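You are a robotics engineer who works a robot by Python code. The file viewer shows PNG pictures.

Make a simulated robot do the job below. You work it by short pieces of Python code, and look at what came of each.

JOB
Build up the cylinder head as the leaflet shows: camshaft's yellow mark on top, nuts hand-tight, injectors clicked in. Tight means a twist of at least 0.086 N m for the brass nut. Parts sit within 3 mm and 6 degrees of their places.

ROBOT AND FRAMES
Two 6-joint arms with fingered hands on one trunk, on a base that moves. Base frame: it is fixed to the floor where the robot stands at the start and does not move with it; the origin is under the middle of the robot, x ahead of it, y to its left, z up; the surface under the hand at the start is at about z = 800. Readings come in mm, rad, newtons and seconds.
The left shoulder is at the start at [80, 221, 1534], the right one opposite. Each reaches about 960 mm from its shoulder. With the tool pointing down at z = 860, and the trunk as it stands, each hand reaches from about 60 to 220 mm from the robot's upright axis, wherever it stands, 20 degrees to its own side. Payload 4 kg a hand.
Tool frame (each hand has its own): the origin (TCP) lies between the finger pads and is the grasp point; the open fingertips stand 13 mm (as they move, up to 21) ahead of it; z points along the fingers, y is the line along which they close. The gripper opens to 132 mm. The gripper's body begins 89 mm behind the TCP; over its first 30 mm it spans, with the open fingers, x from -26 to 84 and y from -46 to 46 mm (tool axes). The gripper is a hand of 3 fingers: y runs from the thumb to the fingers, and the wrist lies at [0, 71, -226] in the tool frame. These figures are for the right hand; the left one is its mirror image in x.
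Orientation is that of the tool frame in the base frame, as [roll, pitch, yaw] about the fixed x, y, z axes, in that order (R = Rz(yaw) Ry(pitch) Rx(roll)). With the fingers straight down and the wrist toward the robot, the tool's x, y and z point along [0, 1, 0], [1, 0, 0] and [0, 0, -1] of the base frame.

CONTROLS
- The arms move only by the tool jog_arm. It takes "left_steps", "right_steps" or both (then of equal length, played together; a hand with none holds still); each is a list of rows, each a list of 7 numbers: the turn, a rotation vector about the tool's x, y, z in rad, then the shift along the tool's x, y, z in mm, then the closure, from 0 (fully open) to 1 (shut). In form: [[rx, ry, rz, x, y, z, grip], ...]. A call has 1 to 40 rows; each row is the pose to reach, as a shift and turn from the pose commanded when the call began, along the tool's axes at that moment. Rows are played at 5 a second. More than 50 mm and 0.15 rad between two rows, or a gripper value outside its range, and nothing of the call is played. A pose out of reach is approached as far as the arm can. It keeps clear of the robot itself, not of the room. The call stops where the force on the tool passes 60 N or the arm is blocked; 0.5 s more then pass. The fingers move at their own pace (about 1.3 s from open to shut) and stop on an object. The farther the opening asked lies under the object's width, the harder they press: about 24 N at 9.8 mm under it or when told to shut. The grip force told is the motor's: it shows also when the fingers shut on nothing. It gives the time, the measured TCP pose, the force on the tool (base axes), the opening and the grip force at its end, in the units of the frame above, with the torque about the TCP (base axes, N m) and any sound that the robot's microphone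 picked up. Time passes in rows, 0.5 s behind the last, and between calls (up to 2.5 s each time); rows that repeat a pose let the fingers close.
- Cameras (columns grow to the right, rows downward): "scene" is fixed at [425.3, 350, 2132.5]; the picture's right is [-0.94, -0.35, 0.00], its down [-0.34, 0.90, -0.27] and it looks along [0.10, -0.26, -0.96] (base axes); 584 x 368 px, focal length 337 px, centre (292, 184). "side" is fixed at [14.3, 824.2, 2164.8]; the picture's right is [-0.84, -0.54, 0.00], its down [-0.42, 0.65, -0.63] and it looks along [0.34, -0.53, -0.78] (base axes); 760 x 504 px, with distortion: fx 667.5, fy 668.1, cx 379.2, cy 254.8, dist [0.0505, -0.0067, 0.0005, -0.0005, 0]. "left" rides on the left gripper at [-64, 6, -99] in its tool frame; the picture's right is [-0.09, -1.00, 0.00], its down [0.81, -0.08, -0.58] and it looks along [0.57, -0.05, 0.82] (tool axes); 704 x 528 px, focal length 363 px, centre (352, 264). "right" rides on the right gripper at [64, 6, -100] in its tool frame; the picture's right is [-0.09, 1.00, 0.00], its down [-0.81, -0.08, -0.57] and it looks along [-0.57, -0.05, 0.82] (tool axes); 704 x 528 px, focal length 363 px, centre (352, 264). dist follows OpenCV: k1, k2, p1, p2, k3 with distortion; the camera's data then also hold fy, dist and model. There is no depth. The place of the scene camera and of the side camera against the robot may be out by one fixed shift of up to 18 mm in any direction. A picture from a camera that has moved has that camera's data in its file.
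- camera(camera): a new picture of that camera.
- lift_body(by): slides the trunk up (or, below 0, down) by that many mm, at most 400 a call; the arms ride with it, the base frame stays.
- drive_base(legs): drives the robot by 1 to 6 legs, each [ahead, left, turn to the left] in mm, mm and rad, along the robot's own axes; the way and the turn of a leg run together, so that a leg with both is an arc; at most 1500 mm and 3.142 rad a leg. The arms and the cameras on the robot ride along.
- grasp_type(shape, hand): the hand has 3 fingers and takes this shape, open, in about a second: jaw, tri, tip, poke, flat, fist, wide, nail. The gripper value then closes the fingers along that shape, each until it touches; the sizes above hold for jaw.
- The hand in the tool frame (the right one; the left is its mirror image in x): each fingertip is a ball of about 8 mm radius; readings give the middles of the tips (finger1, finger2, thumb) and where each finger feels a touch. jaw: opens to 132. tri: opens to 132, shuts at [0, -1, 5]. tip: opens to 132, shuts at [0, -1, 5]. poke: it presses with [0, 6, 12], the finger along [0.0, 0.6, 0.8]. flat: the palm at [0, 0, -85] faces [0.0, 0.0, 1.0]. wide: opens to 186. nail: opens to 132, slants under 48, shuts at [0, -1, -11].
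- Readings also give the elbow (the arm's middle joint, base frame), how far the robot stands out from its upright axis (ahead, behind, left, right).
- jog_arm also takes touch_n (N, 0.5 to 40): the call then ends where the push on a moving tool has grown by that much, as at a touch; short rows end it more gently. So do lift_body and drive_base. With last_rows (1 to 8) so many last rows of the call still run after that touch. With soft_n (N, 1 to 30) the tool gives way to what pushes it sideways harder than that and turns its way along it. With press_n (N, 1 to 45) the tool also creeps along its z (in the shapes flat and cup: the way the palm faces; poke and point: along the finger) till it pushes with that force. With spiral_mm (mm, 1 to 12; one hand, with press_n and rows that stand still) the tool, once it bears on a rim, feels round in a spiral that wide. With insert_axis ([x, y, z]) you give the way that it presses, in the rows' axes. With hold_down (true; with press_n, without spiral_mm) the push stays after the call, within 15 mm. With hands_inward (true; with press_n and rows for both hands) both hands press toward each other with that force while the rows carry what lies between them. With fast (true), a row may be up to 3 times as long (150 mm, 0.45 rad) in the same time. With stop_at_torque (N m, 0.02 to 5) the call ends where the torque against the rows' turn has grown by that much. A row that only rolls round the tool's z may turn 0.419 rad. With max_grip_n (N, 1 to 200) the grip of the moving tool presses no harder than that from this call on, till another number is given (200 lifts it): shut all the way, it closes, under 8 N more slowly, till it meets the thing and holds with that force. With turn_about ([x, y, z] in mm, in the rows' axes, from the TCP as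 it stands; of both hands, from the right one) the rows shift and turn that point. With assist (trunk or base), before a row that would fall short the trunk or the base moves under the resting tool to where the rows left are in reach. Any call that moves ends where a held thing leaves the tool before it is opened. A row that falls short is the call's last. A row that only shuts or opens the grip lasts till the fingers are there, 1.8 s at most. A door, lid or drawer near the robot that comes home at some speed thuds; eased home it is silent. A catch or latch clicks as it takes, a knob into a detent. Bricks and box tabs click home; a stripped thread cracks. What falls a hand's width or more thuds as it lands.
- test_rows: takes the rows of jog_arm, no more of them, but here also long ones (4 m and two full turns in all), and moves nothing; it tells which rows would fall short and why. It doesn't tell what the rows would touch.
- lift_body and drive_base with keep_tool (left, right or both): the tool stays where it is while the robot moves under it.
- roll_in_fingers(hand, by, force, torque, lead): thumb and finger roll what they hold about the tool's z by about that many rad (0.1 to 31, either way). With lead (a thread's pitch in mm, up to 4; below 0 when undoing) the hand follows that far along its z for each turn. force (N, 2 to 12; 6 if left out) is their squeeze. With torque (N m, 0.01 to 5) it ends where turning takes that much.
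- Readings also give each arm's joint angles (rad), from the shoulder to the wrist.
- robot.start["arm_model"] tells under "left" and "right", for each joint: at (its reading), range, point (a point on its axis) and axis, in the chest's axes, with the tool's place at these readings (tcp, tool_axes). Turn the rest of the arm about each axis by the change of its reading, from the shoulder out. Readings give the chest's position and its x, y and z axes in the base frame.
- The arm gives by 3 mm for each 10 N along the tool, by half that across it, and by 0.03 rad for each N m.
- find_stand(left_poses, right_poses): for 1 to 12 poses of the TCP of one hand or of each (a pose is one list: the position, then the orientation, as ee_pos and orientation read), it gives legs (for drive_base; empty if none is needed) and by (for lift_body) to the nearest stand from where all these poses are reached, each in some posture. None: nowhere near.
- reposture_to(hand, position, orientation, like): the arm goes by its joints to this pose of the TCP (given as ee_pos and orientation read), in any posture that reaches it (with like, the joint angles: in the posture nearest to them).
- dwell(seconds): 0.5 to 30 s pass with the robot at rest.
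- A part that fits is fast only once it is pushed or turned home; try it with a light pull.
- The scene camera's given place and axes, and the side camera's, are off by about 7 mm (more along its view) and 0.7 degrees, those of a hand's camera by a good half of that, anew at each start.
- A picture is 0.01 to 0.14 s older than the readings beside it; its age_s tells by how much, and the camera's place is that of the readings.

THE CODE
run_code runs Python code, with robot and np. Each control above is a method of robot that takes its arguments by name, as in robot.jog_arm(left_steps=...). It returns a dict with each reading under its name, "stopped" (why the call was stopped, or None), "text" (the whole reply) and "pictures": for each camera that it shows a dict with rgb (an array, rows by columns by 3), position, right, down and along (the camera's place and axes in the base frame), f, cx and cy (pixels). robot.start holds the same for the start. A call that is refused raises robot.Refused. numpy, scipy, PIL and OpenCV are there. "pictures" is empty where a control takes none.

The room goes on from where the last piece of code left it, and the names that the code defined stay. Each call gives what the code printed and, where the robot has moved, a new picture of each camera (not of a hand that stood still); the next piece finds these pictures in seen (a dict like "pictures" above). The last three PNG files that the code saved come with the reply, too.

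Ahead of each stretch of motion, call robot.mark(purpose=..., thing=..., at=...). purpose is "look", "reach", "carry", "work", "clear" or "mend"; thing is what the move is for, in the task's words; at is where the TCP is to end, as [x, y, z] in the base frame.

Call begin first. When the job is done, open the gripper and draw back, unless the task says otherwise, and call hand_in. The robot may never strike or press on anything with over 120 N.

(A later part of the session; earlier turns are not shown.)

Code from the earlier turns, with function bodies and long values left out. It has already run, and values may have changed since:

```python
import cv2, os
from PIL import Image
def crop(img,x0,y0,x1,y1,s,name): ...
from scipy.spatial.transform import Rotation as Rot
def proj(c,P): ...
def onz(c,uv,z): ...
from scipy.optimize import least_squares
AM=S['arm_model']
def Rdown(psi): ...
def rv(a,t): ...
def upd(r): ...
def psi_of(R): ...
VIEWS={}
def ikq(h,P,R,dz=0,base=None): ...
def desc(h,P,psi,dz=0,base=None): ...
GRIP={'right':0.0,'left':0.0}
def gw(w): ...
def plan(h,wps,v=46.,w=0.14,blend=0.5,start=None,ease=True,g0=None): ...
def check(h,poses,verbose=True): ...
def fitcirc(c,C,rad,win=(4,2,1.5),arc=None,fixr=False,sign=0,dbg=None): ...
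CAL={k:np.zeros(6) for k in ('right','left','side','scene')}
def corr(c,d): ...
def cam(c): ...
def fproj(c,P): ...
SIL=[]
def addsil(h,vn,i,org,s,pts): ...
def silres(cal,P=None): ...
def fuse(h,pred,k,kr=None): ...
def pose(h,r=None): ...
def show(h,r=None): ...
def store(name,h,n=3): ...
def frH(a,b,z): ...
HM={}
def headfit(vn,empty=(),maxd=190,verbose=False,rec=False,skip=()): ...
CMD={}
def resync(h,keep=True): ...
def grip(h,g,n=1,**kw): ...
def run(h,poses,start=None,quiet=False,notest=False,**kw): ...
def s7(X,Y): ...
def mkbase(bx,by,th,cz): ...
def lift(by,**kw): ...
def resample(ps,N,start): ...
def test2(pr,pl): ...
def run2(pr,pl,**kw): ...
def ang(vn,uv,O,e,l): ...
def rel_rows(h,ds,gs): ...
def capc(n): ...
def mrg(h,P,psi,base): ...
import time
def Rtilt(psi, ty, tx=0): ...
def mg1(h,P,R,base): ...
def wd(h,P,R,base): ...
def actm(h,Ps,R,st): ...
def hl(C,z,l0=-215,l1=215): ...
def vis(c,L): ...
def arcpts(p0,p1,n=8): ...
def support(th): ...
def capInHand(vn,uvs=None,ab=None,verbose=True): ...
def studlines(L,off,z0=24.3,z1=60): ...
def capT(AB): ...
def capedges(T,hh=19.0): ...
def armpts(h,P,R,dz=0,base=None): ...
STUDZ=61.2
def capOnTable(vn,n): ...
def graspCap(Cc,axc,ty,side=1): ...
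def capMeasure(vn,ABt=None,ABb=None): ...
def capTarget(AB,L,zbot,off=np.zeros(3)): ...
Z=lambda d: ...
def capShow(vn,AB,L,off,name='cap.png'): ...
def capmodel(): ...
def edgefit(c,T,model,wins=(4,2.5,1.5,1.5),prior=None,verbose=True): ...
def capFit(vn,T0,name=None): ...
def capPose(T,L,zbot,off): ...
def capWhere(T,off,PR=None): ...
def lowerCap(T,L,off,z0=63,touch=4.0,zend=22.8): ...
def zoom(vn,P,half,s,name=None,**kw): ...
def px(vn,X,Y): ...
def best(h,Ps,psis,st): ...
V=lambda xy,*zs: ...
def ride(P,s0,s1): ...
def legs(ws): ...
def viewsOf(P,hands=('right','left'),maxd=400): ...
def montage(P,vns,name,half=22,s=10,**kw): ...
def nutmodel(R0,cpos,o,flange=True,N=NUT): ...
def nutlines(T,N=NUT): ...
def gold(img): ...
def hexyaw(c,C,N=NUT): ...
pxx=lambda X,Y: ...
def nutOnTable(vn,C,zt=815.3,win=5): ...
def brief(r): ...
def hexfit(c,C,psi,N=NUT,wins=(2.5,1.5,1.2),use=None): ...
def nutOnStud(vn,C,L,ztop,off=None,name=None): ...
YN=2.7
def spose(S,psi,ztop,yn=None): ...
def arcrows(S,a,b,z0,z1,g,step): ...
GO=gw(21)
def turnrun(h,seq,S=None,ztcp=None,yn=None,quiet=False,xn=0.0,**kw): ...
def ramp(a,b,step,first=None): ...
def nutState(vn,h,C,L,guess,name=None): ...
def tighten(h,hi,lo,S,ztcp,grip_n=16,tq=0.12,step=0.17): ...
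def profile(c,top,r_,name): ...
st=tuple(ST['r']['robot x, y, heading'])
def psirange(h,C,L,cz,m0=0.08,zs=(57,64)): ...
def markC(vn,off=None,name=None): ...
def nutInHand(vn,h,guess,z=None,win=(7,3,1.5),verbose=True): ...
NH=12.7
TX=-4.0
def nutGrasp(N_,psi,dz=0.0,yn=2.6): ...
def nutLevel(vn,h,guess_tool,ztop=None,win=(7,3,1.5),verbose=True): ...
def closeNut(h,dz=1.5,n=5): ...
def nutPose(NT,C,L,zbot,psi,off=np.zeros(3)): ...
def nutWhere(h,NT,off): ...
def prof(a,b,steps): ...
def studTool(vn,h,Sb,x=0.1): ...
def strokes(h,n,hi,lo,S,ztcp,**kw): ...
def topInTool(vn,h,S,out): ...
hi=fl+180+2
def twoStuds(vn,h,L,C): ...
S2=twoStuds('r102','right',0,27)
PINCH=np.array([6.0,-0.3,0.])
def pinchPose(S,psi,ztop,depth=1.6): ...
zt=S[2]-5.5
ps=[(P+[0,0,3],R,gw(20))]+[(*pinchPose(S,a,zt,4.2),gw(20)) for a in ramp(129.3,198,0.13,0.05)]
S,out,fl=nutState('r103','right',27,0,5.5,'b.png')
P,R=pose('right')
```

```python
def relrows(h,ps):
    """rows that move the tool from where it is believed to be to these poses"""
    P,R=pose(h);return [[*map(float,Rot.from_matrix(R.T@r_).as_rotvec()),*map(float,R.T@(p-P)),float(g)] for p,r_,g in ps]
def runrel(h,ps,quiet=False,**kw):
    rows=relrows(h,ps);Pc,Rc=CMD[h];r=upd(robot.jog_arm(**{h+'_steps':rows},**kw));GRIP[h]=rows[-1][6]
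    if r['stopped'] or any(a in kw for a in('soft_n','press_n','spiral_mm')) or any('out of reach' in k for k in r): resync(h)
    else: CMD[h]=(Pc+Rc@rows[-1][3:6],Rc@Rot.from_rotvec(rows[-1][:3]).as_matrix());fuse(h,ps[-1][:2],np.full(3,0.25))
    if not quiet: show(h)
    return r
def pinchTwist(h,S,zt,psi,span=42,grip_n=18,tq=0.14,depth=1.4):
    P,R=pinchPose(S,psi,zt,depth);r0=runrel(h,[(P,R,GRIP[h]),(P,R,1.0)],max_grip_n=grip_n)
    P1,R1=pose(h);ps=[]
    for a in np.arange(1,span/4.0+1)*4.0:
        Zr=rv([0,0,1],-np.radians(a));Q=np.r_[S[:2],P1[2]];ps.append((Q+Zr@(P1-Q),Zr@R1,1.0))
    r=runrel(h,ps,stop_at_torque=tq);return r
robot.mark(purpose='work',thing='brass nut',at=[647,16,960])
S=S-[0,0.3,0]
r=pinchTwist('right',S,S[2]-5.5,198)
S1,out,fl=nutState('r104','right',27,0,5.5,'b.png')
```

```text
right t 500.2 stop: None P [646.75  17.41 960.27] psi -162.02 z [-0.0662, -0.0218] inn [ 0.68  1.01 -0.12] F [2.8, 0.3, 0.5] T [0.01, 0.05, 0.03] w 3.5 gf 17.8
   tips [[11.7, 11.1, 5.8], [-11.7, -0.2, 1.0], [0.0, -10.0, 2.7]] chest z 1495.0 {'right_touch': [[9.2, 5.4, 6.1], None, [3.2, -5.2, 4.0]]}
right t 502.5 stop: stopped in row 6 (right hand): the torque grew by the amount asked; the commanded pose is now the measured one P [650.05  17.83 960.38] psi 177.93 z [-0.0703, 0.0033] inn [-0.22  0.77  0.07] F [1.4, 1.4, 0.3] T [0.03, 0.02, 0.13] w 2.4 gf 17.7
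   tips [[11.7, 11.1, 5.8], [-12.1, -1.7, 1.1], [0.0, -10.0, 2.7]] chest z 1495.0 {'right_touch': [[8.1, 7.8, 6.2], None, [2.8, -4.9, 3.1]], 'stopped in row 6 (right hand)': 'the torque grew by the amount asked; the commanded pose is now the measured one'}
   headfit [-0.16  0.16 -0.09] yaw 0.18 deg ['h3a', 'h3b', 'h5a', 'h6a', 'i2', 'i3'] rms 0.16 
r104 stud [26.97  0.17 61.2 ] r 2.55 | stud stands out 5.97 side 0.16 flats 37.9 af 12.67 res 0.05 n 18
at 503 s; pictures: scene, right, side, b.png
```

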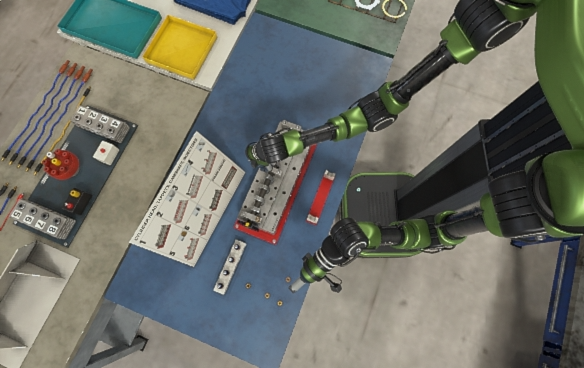

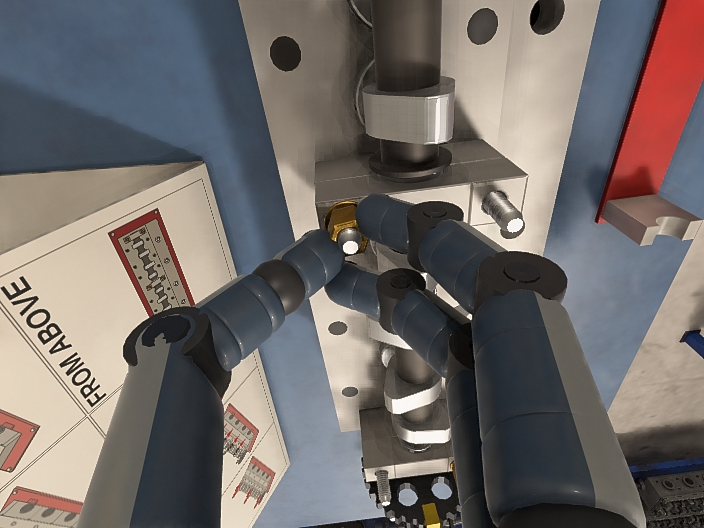

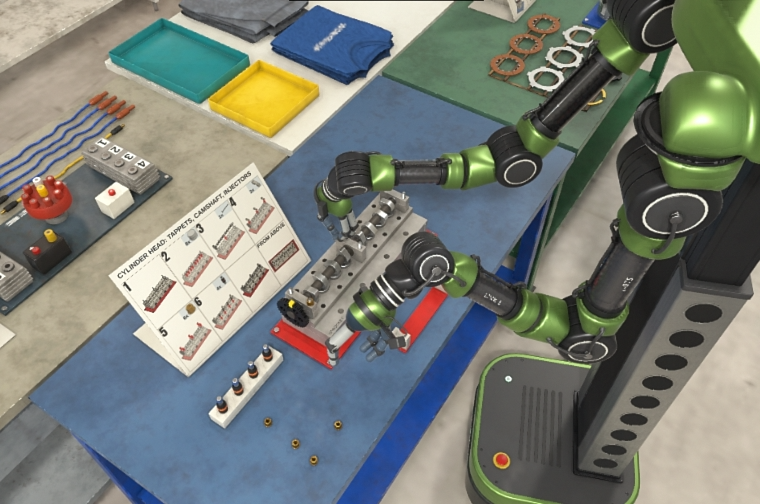

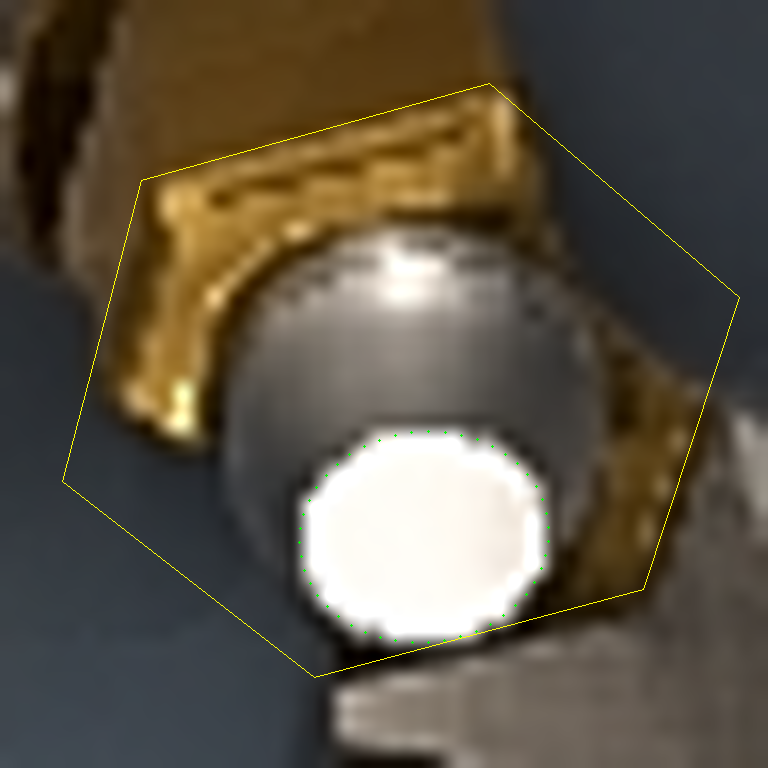

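```python
store('l20','left')
def goldblobs(img,minA=25):
    f=img.astype(int);m=((f[...,0]-f[...,2])>38)&(f[...,1]>0.55*f[...,0])&(f[...,1]<0.97*f[...,0])&(f[...,2]<0.62*f[...,1])
    m=cv2.morphologyEx(m.astype(np.uint8),cv2.MORPH_CLOSE,np.ones((5,5),np.uint8));n,lab,stt,cen=cv2.connectedComponentsWithStats(m)
    return [(cen[i]+.5,stt[i,4]) for i in range(1,n) if stt[i,4]>minA]
c=cam('l20')
N0={k:onz(c,uv,815) for k,uv in dict(nutA=(268,111),nutB=(343,68),nutC=(354,120),nutD=(371,181)).items()};print(N0)
ims=[]
for vn in [v for v in VIEWS if v[0]=='l']:
    i=cv2.resize(VIEWS[vn]['rgb'],(352,264),interpolation=cv2.INTER_AREA).copy();cv2.putText(i,vn,(5,22),0,0.7,(255,255,0),2);ims.append(i)
while len(ims)%5: ims.append(0*ims[0])
Image.fromarray(np.vstack([np.hstack(ims[i:i+5]) for i in range(0,len(ims),5)])).save('lall.png')
for k,P_ in N0.items(): print(k,[v for v in viewsOf(P_,maxd=520) if v[2]>12])
```

```text
{'nutA': array([427.87, 355.87, 815.  ]), 'nutB': array([426.17, 444.29, 815.  ]), 'nutC': array([479.64, 436.51, 815.  ]), 'nutD': array([560.11, 430.19, 815.  ])}
nutA [(195, 'l17', 275), (258, 'l16', 214), (356, 'r73', 209), (374, 'r75', 67), (389, 'r76', 70), (407, 'l19', 191), (407, 'l20', 196), (430, 'r27', 64), (471, 'r19b', 63), (484, 'l18', 144), (486, 'l14', 222)]
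nutB [(223, 'l17', 213), (280, 'l16', 203), (421, 'l19', 212), (421, 'l20', 214), (443, 'r74', 88), (445, 'r76', 118), (451, 'r72', 96), (455, 'r71', 100), (496, 'l18', 157), (510, 'r27', 63)]
nutC [(251, 'l17', 206), (303, 'l16', 193), (384, 'r79_0', 221), (384, 'r79_1', 234), (385, 'r77', 213), (386, 'r78', 209), (387, 'r81', 189), (388, 'r82', 177), (389, 'r80', 190), (395, 'r73', 180), (411, 'r54', 97), (417, 'r74', 93), (417, 'r76', 117), (420, 'r26', 91), (425, 'r72', 106), (428, 'r25b', 94), (429, 'r71', 99), (437, 'l19', 168), (437, 'l20', 160), (437, 'r53', 129), (508, 'r27', 70), (509, 'l18', 129)]
nutD [(353, 'l16', 15), (369, 'r83', 182), (373, 'r79_0', 82), (373, 'r79_1', 140), (374, 'r77', 48), (374, 'r78', 35), (385, 'r54', 101), (390, 'r76', 132), (391, 'r74', 117), (391, 'r75', 126), (393, 'r26', 96), (400, 'r72', 120), (402, 'r25b', 104), (405, 'r71', 125), (413, 'r53', 107), (426, 'r24', 44), (432, 'r23b', 62), (473, 'l19', 115), (473, 'l20', 107), (473, 'r21b', 53), (477, 'l14', 166), (500, 'r20', 49), (519, 'r27', 78)]
at 503 s; pictures: lall.png
```

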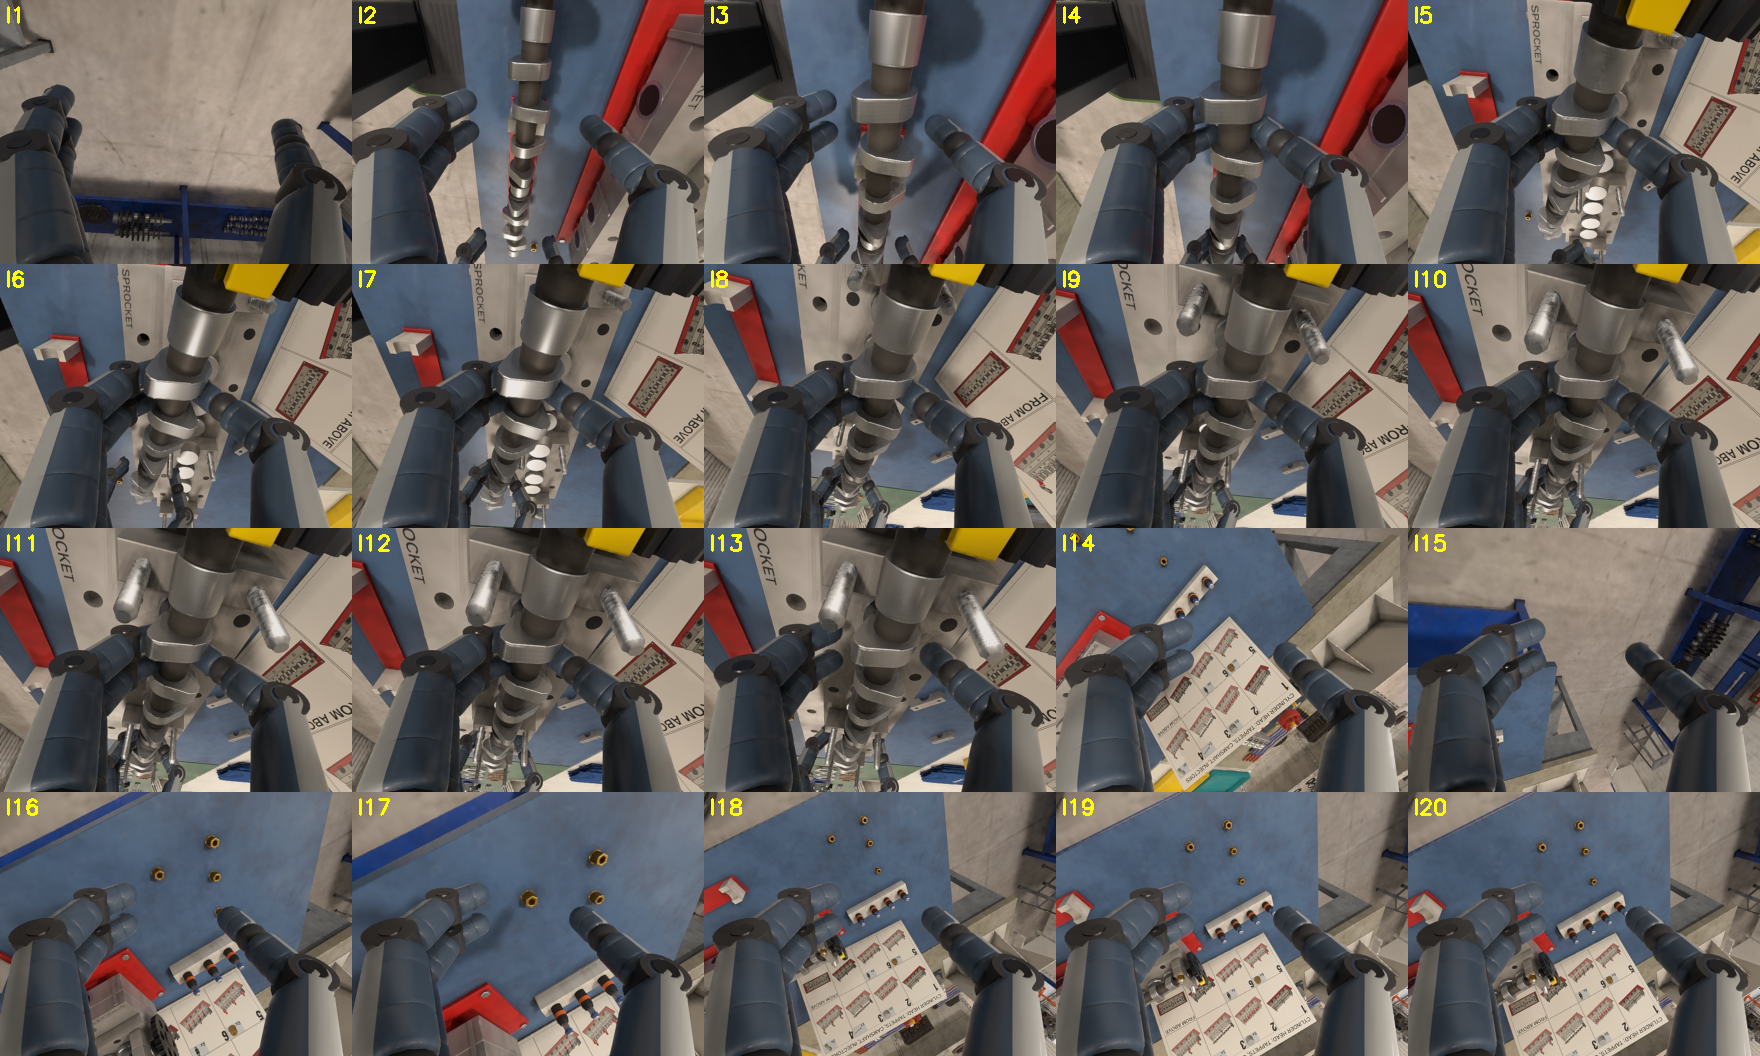

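```python
N0={k:np.array(v) for k,v in N0.items()}
FEAT={k:(frH(*hc),rad,1) for k,(hc,rad) in HM.items() if k[0]!='b'}
for i,L in enumerate((-192,0,192)):
    for C in(27,-27): FEAT['stud%d%s'%(i+1,'a' if C>0 else 'b')]=(frH(C,L+0.2,STUDZ),2.55,-1)
LOBS={};LVC={}
def lcam(vn):
    c=corr(VIEWS[vn],CAL[VIEWS[vn]['hand']]);return corr(c,LVC[vn]) if vn in LVC else c
def collect(vn,feats,win=6,dbg=False):
    c=lcam(vn);out={}
    for k,(C,rad,sg) in feats.items():
        d=C-c['position']
        if d@c['along']<20: continue
        uv=proj(c,C)[0];rp=rad*363/np.linalg.norm(d)
        if not(10<uv[0]<694 and 10<uv[1]<518) or rp<2.6 or abs(d[2])/np.linalg.norm(d)<0.45: continue
        best=None
        for dx,dy in[(0,0)]+[(win*.6*np.cos(a),win*.6*np.sin(a)) for a in np.arange(6)*np.pi/3]:
            try: f=fitcirc(c,onz(c,uv+[dx,dy],C[2]),rad,win=(min(3,rp*.7),1.5,1),sign=sg)
            except Exception: f=None
            if f is None or abs(f[1]/rad-1)>0.09 or f[2]>0.25 or f[3]<58: continue
            if best is None or f[2]/f[3]<best[2]/best[3]: best=f
        if best is not None and np.linalg.norm(proj(c,best[0])[0]-uv)<win*1.6: out[k]=proj(c,best[0])[0]
    return out
LV=['l5','l6','l7','l8','l9','l10','l11','l12','l13','l14','l16','l17','l18','l19']
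RV=['r53','r54','r71','r73','r74','r76','r77','r78','r79_0','r80','r83']
t0=time.time()
for vn in LV+RV:
    ft=dict(FEAT) if vn in LV[:9]+RV else {}
    if vn in RV: ft={k:v for k,v in ft.items() if k in('h5a','h5b','h6a','h6b','i4')}
    ft.update({k:(v,4.2,1) for k,v in N0.items()})
    LOBS[vn]=collect(vn,ft,win=7 if vn in LV else 5);c=lcam(vn)
    print(vn,{k:np.round(u-proj(c,ft[k][0])[0],1).tolist() for k,u in LOBS[vn].items()})
print(time.time()-t0)
crop(VIEWS['l20']['rgb'],130,170,560,330,4,'ltips.png');print(VIEWS['l20']['tips'])
```

```text
l5 {'h1b': [3.8, 2.5], 'h2a': [4.0, 1.4], 'h2b': [3.6, 1.8], 'h5a': [3.0, 1.3], 'h6a': [2.4, 1.4], 'i4': [3.0, 3.2], 'stud2a': [4.8, 2.5]}
l6 {'h1b': [2.1, 2.3], 'h2a': [2.4, 1.7], 'h2b': [2.1, 1.9], 'h5a': [1.7, 1.7], 'h6a': [1.3, 1.6], 'i4': [1.1, 2.8], 'stud2a': [2.6, 3.2]}
l7 {'h2a': [2.3, -0.9], 'h5a': [2.2, 0.0], 'h6a': [2.4, 0.0], 'i4': [2.1, 0.9], 'stud2a': [2.9, 0.7], 'stud2b': [-1.6, -0.3]}
l8 {'h6b': [2.2, 1.2], 'i4': [2.2, 1.6]}
l9 {'h6a': [0.9, 1.3], 'i4': [2.4, 2.3]}
l10 {'h6a': [2.8, 0.4], 'i4': [2.5, 1.1]}
l11 {'h6a': [3.5, 0.0], 'i4': [2.5, 1.7]}
l12 {'h6a': [3.3, 1.3], 'i4': [3.4, 3.4]}
l13 {'h4b': [2.6, 1.8], 'h5a': [3.1, 1.2], 'h6a': [3.9, 1.2], 'i4': [2.9, 2.4]}
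l14 {'nutA': [2.2, -0.4]}
l16 {'nutA': [3.0, -3.1], 'nutB': [4.5, -3.8], 'nutC': [3.5, -3.3]}
l17 {'nutA': [3.9, -2.8], 'nutB': [5.7, -3.6]}
l18 {}
l19 {'nutB': [3.0, -1.0], 'nutC': [2.5, -0.9]}
r53 {'h6a': [1.5, -2.1], 'h6b': [2.3, -2.1], 'i4': [2.6, -2.4], 'nutC': [-0.5, 0.4], 'nutD': [0.4, 0.1]}
r54 {'h6a': [1.4, -0.5], 'h6b': [0.4, -0.5], 'i4': [-0.2, -0.3], 'nutC': [-1.9, -0.2], 'nutD': [-0.5, -0.5]}
r71 {'h6a': [1.0, -0.3], 'h6b': [1.1, -0.0], 'i4': [1.1, -0.2], 'nutB': [-1.9, 1.0], 'nutC': [-1.5, 0.7], 'nutD': [-0.5, 0.6]}
r73 {'h5a': [-1.8, -2.0], 'h6a': [-1.2, -1.5], 'h6b': [-1.2, -2.0], 'nutA': [-1.4, 0.9], 'nutC': [-1.6, 0.9]}
r74 {'h6a': [0.6, -0.8], 'h6b': [-0.5, -0.7], 'i4': [-0.9, -0.3], 'nutB': [-3.0, 0.3], 'nutD': [-1.2, -0.4]}
r76 {'h6a': [0.1, 1.7], 'h6b': [0.1, 1.0], 'i4': [-0.2, 0.7], 'nutA': [-1.2, 1.5], 'nutB': [-1.7, 1.9], 'nutC': [-1.4, 1.7], 'nutD': [-0.5, 1.8]}
r77 {'h5a': [1.3, -0.1], 'h6a': [1.1, -0.3], 'h6b': [1.0, 0.0], 'i4': [0.8, 0.2], 'nutC': [0.1, 1.7]}
r78 {'h5a': [0.2, -0.3], 'h6a': [0.7, 0.1], 'h6b': [1.2, -0.1], 'nutC': [2.6, 2.9]}
r79_0 {'h5a': [-0.7, 1.1], 'h6a': [-0.1, 1.3], 'h6b': [0.5, 1.1], 'i4': [0.4, 0.8], 'nutC': [1.1, 3.4]}
r80 {'h5a': [0.6, -1.4], 'h6a': [0.6, -1.2], 'h6b': [0.6, -1.2], 'nutA': [1.6, 1.2], 'nutC': [0.7, 1.5]}
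r83 {'h5a': [0.1, -1.4], 'h6a': [0.4, -0.9], 'h6b': [0.5, -1.2], 'i4': [0.5, -1.5], 'nutC': [1.4, 2.0], 'nutD': [1.9, 0.5]}
36.16809415817261
[[-11.8  35.2   5. ]
 [ 12.1  35.    4.7]
 [  0.2 -36.6   3.3]]
at 503 s; pictures: ltips.png
```

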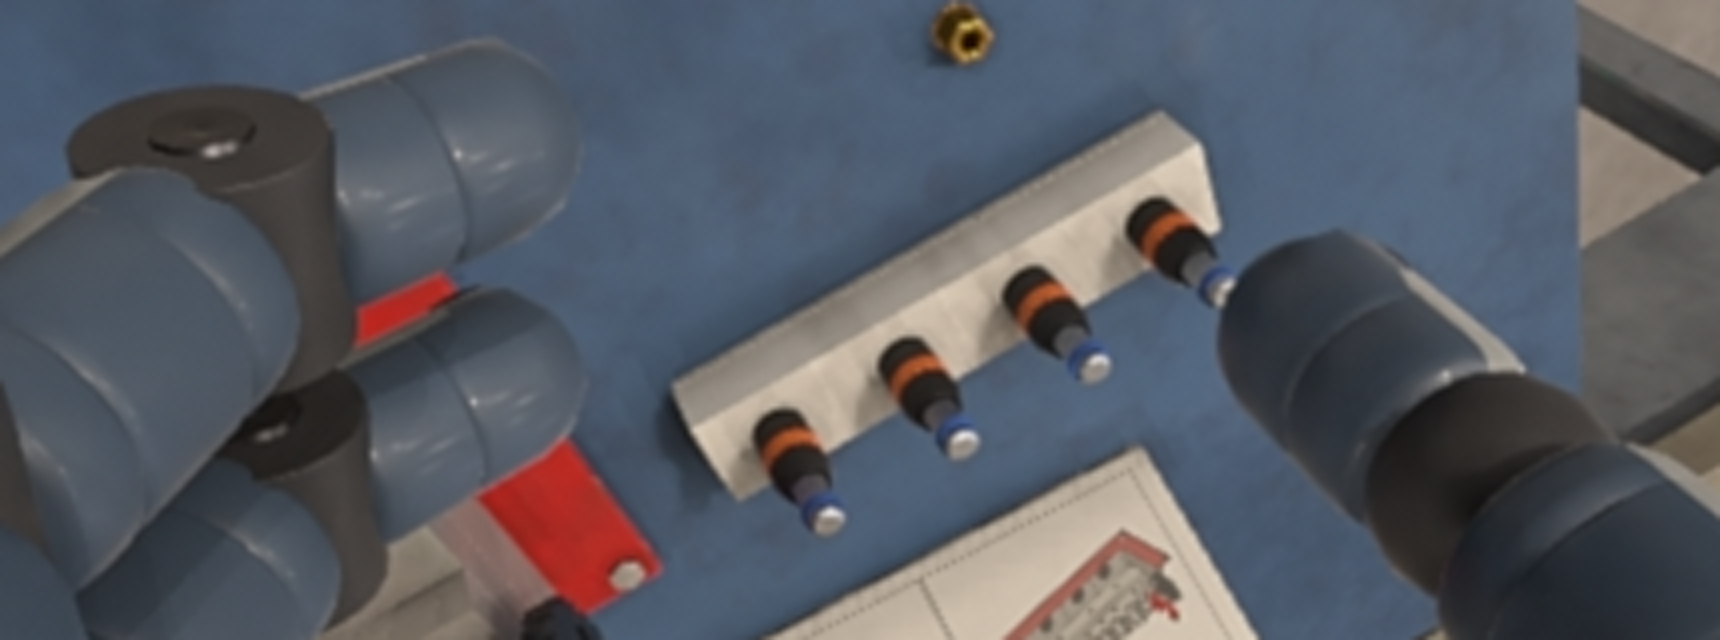

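```python
SIL[:]=[s_ for s_ in SIL if s_[0]=='right']
addsil('left','l20',0,(130,170),4,[(540,62),(570,100),(581,150),(568,200),(540,225)])
addsil('left','l20',1,(130,170),4,[(545,310),(575,345),(586,390),(572,428)])
addsil('left','l20',2,(130,170),4,[(1300,238),(1255,262),(1228,295),(1219,340),(1228,375)])
LOBS['l7'].pop('stud2b',None)
def solveLeft(verbose=True):
    vs=[v for v in LOBS if LOBS[v]];nn=list(N0);lite={v:{a:b for a,b in VIEWS[v].items() if a!='rgb'} for v in vs}
    x0=np.r_[CAL['left'],np.concatenate([N0[k][:2] for k in nn]),np.mean([N0[k][2] for k in nn]),np.concatenate([LVC.get(v,np.zeros(6)) for v in vs])];o=7+2*len(nn)
    def f(x,det=False):
        cal={'right':CAL['right'],'left':x[:6]};Pn={k:np.r_[x[6+2*i:8+2*i],x[o-1]] for i,k in enumerate(nn)};res=[];dd={}
        for i,v in enumerate(vs):
            d=x[o+6*i:o+6*i+6];c=corr(corr(lite[v],cal[lite[v]['hand']]),d);ks=list(LOBS[v])
            e=fproj(c,np.array([Pn[k] if k in Pn else FEAT[k][0] for k in ks]))-np.array([LOBS[v][k] for k in ks]);dd[v]=e
            res+=[e.ravel()/0.35,d/np.r_[[.65]*3,[.0014]*3]]
        if det: return dd
        res+=[x[:6]/np.r_[[3.5]*3,[.006]*3],silres(cal)[-len([1 for s_ in SIL if s_[0]=='left']):],[(x[o-1]-814.9)/0.5]]
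        return np.concatenate(res)
    s=least_squares(f,x0,loss='soft_l1',f_scale=2,x_scale='jac');sd=np.sqrt(np.diag(np.linalg.pinv(s.jac.T@s.jac)))
    CAL['left']=s.x[:6].copy()
    for i,k in enumerate(nn): N0[k]=np.r_[s.x[6+2*i:8+2*i],s.x[o-1]]
    for i,v in enumerate(vs): LVC[v]=s.x[o+6*i:o+6*i+6].copy()
    print('left cal',np.round(s.x[:3],2),np.round(s.x[3:6],4).tolist(),'sd',np.round(sd[:3],2),np.round(sd[3:6],4).tolist(),'cost',s.cost)
    if verbose:
        dd=f(s.x,True);print({v:(round(float(np.sqrt((e**2).mean())),2),np.round(LVC[v][:3],1).tolist()) for v,e in dd.items()});print(N0);print(np.round(silres(CAL)[-14:]*.8,2))
solveLeft()
```

```text
left cal [-0.56 -0.33 -0.05] [0.0005, -0.002, 0.0049] sd [0.29 0.26 0.24] [0.0011, 0.0013, 0.0008] cost 46.538881812782634
{'l5': (0.27, [-0.7, -0.5, -0.1]), 'l6': (0.24, [0.1, -0.8, 0.5]), 'l7': (0.33, [-0.4, -0.1, -0.0]), 'l8': (0.04, [-0.4, 0.1, -0.1]), 'l9': (0.15, [0.1, -0.0, -0.7]), 'l10': (0.16, [-0.3, 0.1, 0.1]), 'l11': (0.05, [-0.4, 0.0, 0.3]), 'l12': (0.11, [-0.5, -0.3, -0.1]), 'l13': (0.1, [-0.5, -0.3, 0.3]), 'l14': (0.02, [-0.0, 0.1, 0.0]), 'l16': (0.07, [0.3, 0.7, 0.1]), 'l17': (0.05, [0.3, -0.0, 0.1]), 'l19': (0.08, [0.3, 0.0, -0.0]), 'r53': (0.11, [-0.9, 0.5, 0.5]), 'r54': (0.1, [-0.4, 0.2, -0.9]), 'r71': (0.09, [-0.5, -0.1, 0.0]), 'r73': (0.08, [0.3, 0.7, 0.0]), 'r74': (0.1, [0.0, 0.5, -0.8]), 'r76': (0.12, [-0.0, -0.2, -0.1]), 'r77': (0.08, [-0.4, 0.1, -0.4]), 'r78': (0.11, [-0.3, -0.2, 0.9]), 'r79_0': (0.08, [-0.2, -0.6, 0.7]), 'r80': (0.1, [-0.2, 0.4, 0.2]), 'r83': (0.1, [-0.1, 0.4, 0.3])}
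{'nutA': array([427.61, 358.39, 813.95]), 'nutB': array([426.57, 448.41, 813.95]), 'nutC': array([480.09, 439.91, 813.95]), 'nutD': array([560.18, 432.88, 813.95])}
[ 0.09  0.17  0.31  0.58  0.33  0.02 -0.22 -0.19 -0.45  1.2   1.18  1.25  1.05  0.75]
at 503 s; pictures: none, as the robot has not moved
```

```python
FL={}
for k,vns in dict(nutA=['l17','l16'],nutB=['l17','l16'],nutC=['l17','l16'],nutD=['l14','l19','r83']).items():
    v=[]
    for vn in vns:
        c=lcam(vn);p=hexyaw(c,N0[k]);v.append(round(float(hexfit(c,N0[k],p,wins=(1.5,1))[1]),1))
    FL[k]=v
print(FL)
def rng(h,C,L,cz,tilt=0,m0=0.05,lo=-200,hi=-40):
    b=mkbase(*st,cz);sh=b[0]+b[1]@np.array(AM[h]['point'][1]);P=frH(C,L,60);d=(sh-P)*[1,1,0];d/=np.linalg.norm(d)
    T=rv(np.cross([0,0,1],d),np.radians(tilt));ok=[]
    for a in range(lo,hi+1,2):
        good=True
        for z in(56,63):
            R=T@Rdown(a);s=ikq(h,frH(C,L,z)-R@[0,2.7,0],R,0,b)
            if s is None or s[1]<m0 or s[0][3]<0.33: good=False;break
        if good: ok.append(a)
    return '%d..%d(%d)'%(min(ok),max(ok),max(ok)-min(ok)) if ok else '-'
for C,L in((-27,-192),(27,-192),(-27,0),(27,192)):
    print(C,L)
    for cz in(1400,1440,1470,1495,1525): print('    ',cz,[rng('left',C,L,cz,t) for t in(0,4)])
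```

```text
{'nutA': [6.9, 7.5], 'nutB': [9.2, 10.0], 'nutC': [37.8, 37.3], 'nutD': [40.2, 44.4, 42.2]}
-27 -192
     1400 ['-192..-102(90)', '-192..-100(92)']
     1440 ['-192..-92(100)', '-194..-90(104)']
     1470 ['-194..-76(118)', '-194..-78(116)']
     1495 ['-194..-74(120)', '-194..-46(148)']
     1525 ['-194..-90(104)', '-194..-72(122)']
27 -192
     1400 ['-190..-86(104)', '-192..-68(124)']
     1440 ['-192..-100(92)', '-192..-84(108)']
     1470 ['-192..-110(82)', '-192..-96(96)']
     1495 ['-192..-120(72)', '-192..-106(86)']
     1525 ['-194..-132(62)', '-194..-120(74)']
-27 0
     1400 ['-200..-92(108)', '-200..-90(110)']
     1440 ['-200..-84(116)', '-200..-82(118)']
     1470 ['-200..-78(122)', '-200..-74(126)']
     1495 ['-200..-70(130)', '-200..-68(132)']
     1525 ['-200..-56(144)', '-200..-56(144)']
27 192
     1400 ['-200..-54(146)', '-200..-54(146)']
     1440 ['-200..-44(156)', '-200..-40(160)']
     1470 ['-200..-56(144)', '-200..-40(160)']
     1495 ['-200..-68(132)', '-200..-52(148)']
     1525 ['-200..-80(120)', '-200..-66(134)']
at 503 s; pictures: none, as the robot has not moved
```

```python
robot.mark(purpose='clear',thing='brass nut',at=[620,-470,1160])
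r=grip('right',gw(22),1)
store('r105','right');print(nutOnStud('r105',27,0,55.7,headfit('r105',maxd=260))[1:])
lift(17);show('right');show('left')
PR,RR=pose('right');PL,RL=pose('left')
RPARK=(np.array([640,-470,1150.]),Rtilt(140,0,20))
pr=plan('right',[(PR+[0,0,25],RR,gw(24)),(np.array([650,-90,1040.]),Rtilt(170,0,5),gw(30)),(*RPARK,gw(40))],v=46)
NA=N0['nutA'].copy();NA[2]=814.6
G,Rg=nutGrasp(NA,-113,dz=19)
pl=plan('left',[(G+[0,0,40],Rg,gw(26)),(G,Rg,gw(23))],v=34)
N=max(len(pl),len(pr));pl=resample(pl,N,pose('left'));pr=resample(pr,N,pose('right'))
check('left',pl);check('right',pr);print(test2(pr,pl),desc('left',NA,-113))
for (p,r_,g),(p2,r2,g2) in zip(pr,pl): print(np.round(p),round(psi_of(r_)),'|',np.round(p2),round(psi_of(r2)))
```

```text
right t 503.8 stop: None P [650.01  17.83 960.4 ] psi 177.90 z [-0.0706, 0.0031] inn [-0.28 -0.01  0.09] F [-1.4, -0.8, 0.6] T [0.03, 0.01, 0.0] w 23.2 gf 0.1
   tips [[12.2, 18.9, 4.9], [-11.8, 17.9, 4.8], [-0.6, -20.6, 3.6]] chest z 1494.6 {'left_mean force': [0.15, -0.53, -0.07], 'right_mean force': [0.03, 0.4, -0.16]}
   headfit [-0.17  0.52 -0.12] yaw 0.17 deg ['h3a', 'h3b', 'h4a', 'h5a', 'h5b', 'h6a', 'h6b', 'i2', 'i3'] rms 0.32 
r105 stud [27.05  0.15 61.2 ] r 2.53 | stud stands out 5.63 side 0.03 flats 36.7 af 12.76 res 0.07 n 29
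(np.float64(5.630203889661971), np.float64(36.65124555514706))
lift None [42.2, -175.9, 1511.7] [-765.0, 75.0] 504.9
right t 504.9 stop: None P [650.24  17.49 977.68] psi 177.78 z [-0.0712, 0.0023] inn [0.78 0.14 0.41] F [0.4, -0.4, 0.0] T [0.04, 0.01, -0.01] w 22.5 gf 0.0
   tips [[11.5, 18.8, 6.4], [-11.8, 17.9, 4.8], [-0.6, -20.6, 3.6]] chest z 1511.7 {}
left t 504.9 stop: None P [ 388.74  341.72 1130.67] psi -117.19 z [0.1738, 0.3304] inn [ 1.37 -0.53  0.32] F [0.2, 0.6, -0.9] T [-0.01, 0.03, -0.01] w 54.2 gf 0.0
   tips [[-11.8, 35.2, 5.0], [12.1, 35.0, 4.7], [0.2, -36.6, 3.3]] chest z 1511.7 {}
13 rows; min margin 0.36 j3 at row 0; elbow min 1136; max joint step 0.11
13 rows; min margin 0.32 j3 at row 12; elbow min 1138; max joint step 0.16
True 0.71j6 e1151
[650.   8. 998.] 177 | [ 391.  343. 1115.] -117
[ 650.  -26. 1018.] 175 | [ 395.  344. 1093.] -117
[ 650.  -68. 1032.] 172 | [ 398.  346. 1068.] -116
[ 649. -111. 1046.] 168 | [ 402.  348. 1043.] -116
[ 648. -153. 1058.] 165 | [ 406.  350. 1017.] -115
[ 647. -196. 1071.] 162 | [410. 352. 992.] -115
[ 646. -239. 1083.] 158 | [414. 354. 967.] -114
[ 645. -282. 1096.] 155 | [418. 356. 941.] -114
[ 644. -325. 1108.] 152 | [422. 358. 916.] -114
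[ 643. -367. 1120.] 148 | [426. 359. 891.] -113
[ 642. -410. 1133.] 145 | [428. 360. 865.] -113
[ 640. -453. 1145.] 141 | [429. 361. 844.] -113
[ 640. -470. 1150.] 140 | [429. 361. 834.] -113
at 505 s; pictures: scene, right, left, side
```

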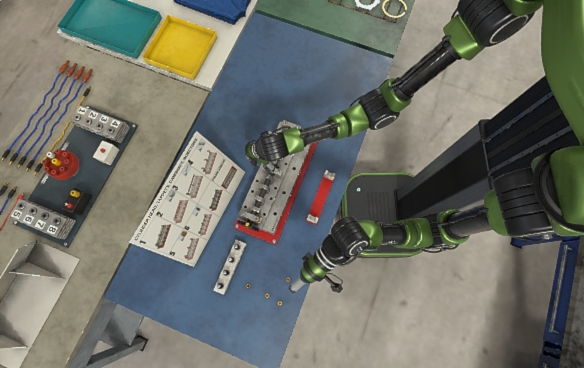

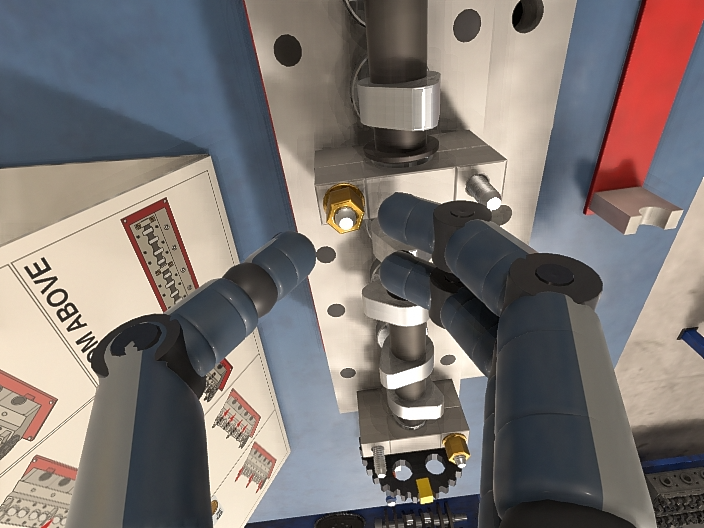

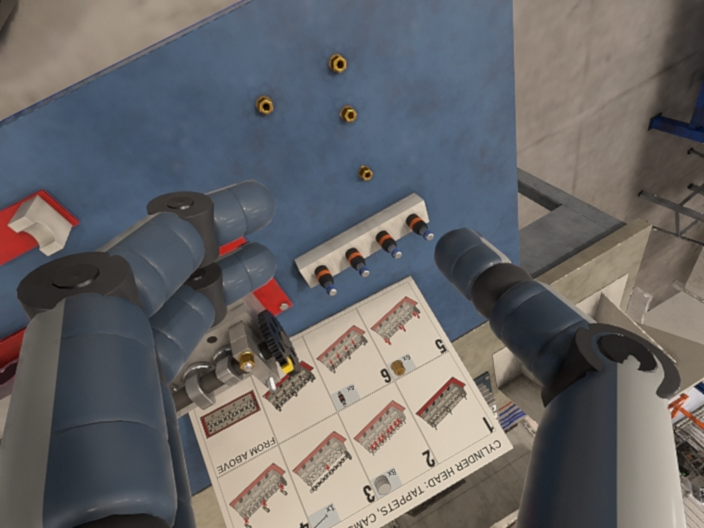

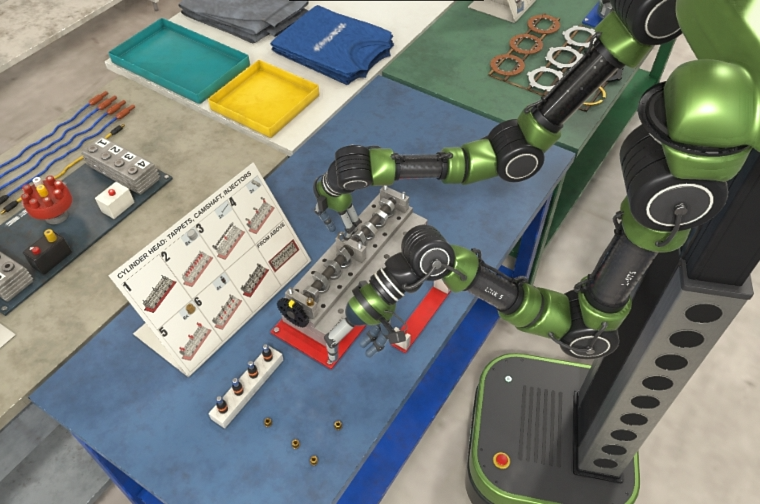

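```python
import inspect
print(len(pr),len(pl))
for p in pr: print('R',np.round(p[0],1),round(psi_of(p[1]),1),round(p[2],2))
for p in pl: print('L',np.round(p[0],1),round(psi_of(p[1]),1),round(p[2],2))
print(N0, NA, TX, YN, PINCH, GO, NH)
from PIL import Image
a=robot.camera(camera='side')['pictures']['side']['rgb']
Image.fromarray(a).resize((1520,1008),Image.LANCZOS).save('side.png')
```

```text
13 13
R [650.2   8.1 997.7] 177.1 0.82
R [ 650.1  -26.4 1017.7] 174.6 0.8
R [ 650.   -68.3 1032.4] 171.6 0.78
R [ 649.4 -110.7 1045.9] 168.4 0.77
R [ 648.3 -153.5 1058.4] 165.1 0.76
R [ 647.2 -196.3 1070.8] 161.8 0.75
R [ 646.1 -239.  1083.1] 158.4 0.74
R [ 645.  -281.8 1095.5] 155.1 0.73
R [ 643.8 -324.6 1107.9] 151.7 0.73
R [ 642.7 -367.3 1120.3] 148.3 0.72
R [ 641.6 -410.1 1132.7] 144.9 0.71
R [ 640.5 -452.9 1145. ] 141.4 0.7
R [ 640. -470. 1150.] 140.0 0.7
L [ 391.1  342.8 1115.5] -116.9 0.61
L [ 394.6  344.5 1093.2] -116.6 0.62
L [ 398.5  346.4 1067.9] -116.1 0.64
L [ 402.4  348.3 1042.6] -115.7 0.66
L [ 406.4  350.1 1017.3] -115.3 0.68
L [410.3 352.  991.9] -114.9 0.71
L [414.2 353.9 966.6] -114.5 0.73
L [418.2 355.8 941.3] -114.1 0.75
L [422.1 357.7 916. ] -113.7 0.77
L [425.6 359.3 890.6] -113.3 0.79
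L [427.7 360.3 865.2] -113.1 0.81
L [428.6 360.8 844.2] -113.0 0.82
L [428.6 360.8 833.9] -113.0 0.83
{'nutA': array([427.61, 358.39, 813.95]), 'nutB': array([426.57, 448.41, 813.95]), 'nutC': array([480.09, 439.91, 813.95]), 'nutD': array([560.18, 432.88, 813.95])} [427.61 358.39 814.6 ] -4.0 2.7 [ 6.  -0.3  0. ] 0.8409090909090909 12.7
at 505 s; pictures: side.png
```

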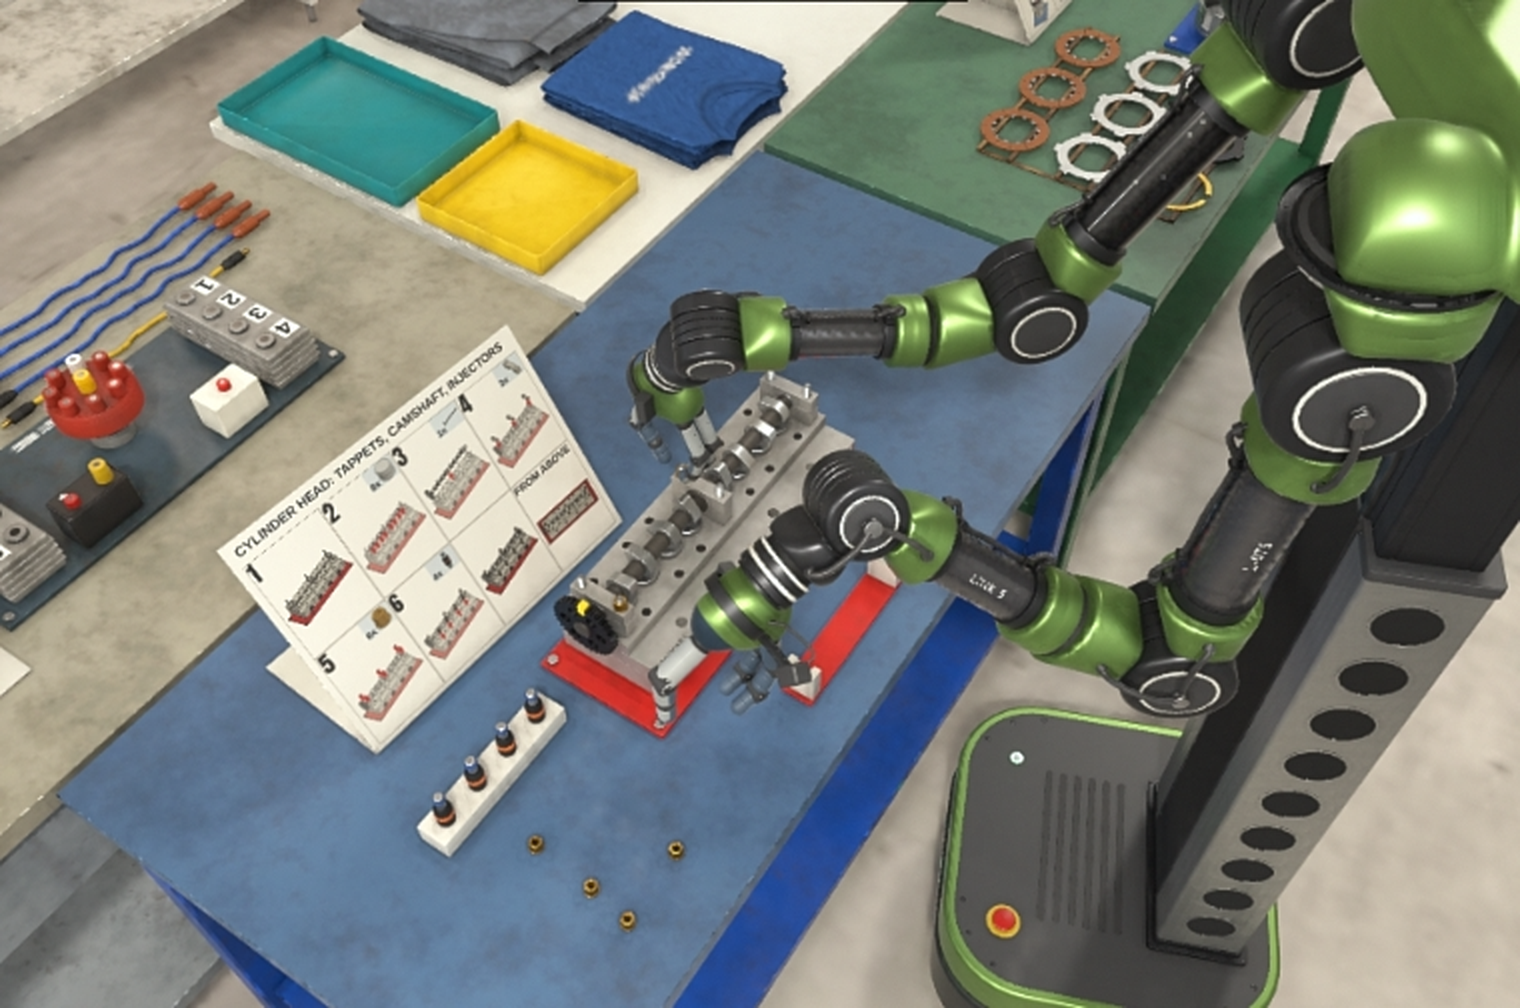

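```python
robot.mark(purpose='reach',thing='brass nut',at=[float(x) for x in pl[-1][0]])
r=run2(pr,pl);print(r['stopped'])
store('l21','left')
t=nutLevel('l21','left',(0,2.6+1.3,19),NA[2])
c=cam('l21');f=fitcirc(c,NA,4.3,win=(9,3,1.5),sign=1);print(f, hexyaw(c,f[0]))
zoom('l21',f[0],70,6,'z.png',circs=[(f[0],f[1])])
```

```text
right t 508.1 stop: None P [ 640.25 -472.96 1150.38] psi 139.91 z [0.2602, -0.219] inn [ 0.36 -2.96  0.54] F [-1.3, 0.5, 0.7] T [-0.02, 0.01, -0.02] w 39.3 gf 0.0
   tips [[11.7, 27.7, 5.4], [-12.3, 27.9, 4.8], [-0.1, -29.1, 3.5]] chest z 1513.4 {}
left t 508.1 stop: None P [429.4  360.08 833.18] psi -113.04 z [-0.0283, -0.0673] inn [ 1.11 -1.01 -1.03] F [0.5, -0.1, 0.4] T [0.02, -0.01, -0.01] w 22.8 gf 0.0
   tips [[-12.3, 19.2, 6.6], [11.6, 20.4, 4.6], [-0.6, -21.0, 4.3]] chest z 1513.4 {}
None
l21 nut hole in tool [-1.18  1.32 18.73] [4.11, 0.13, 71.0]
(array([427.27, 358.07, 814.6 ]), np.float64(4.108030034025948), 0.12659979713546027, 71) 6.0
at 508 s; pictures: scene, right, left, side, z.png
```

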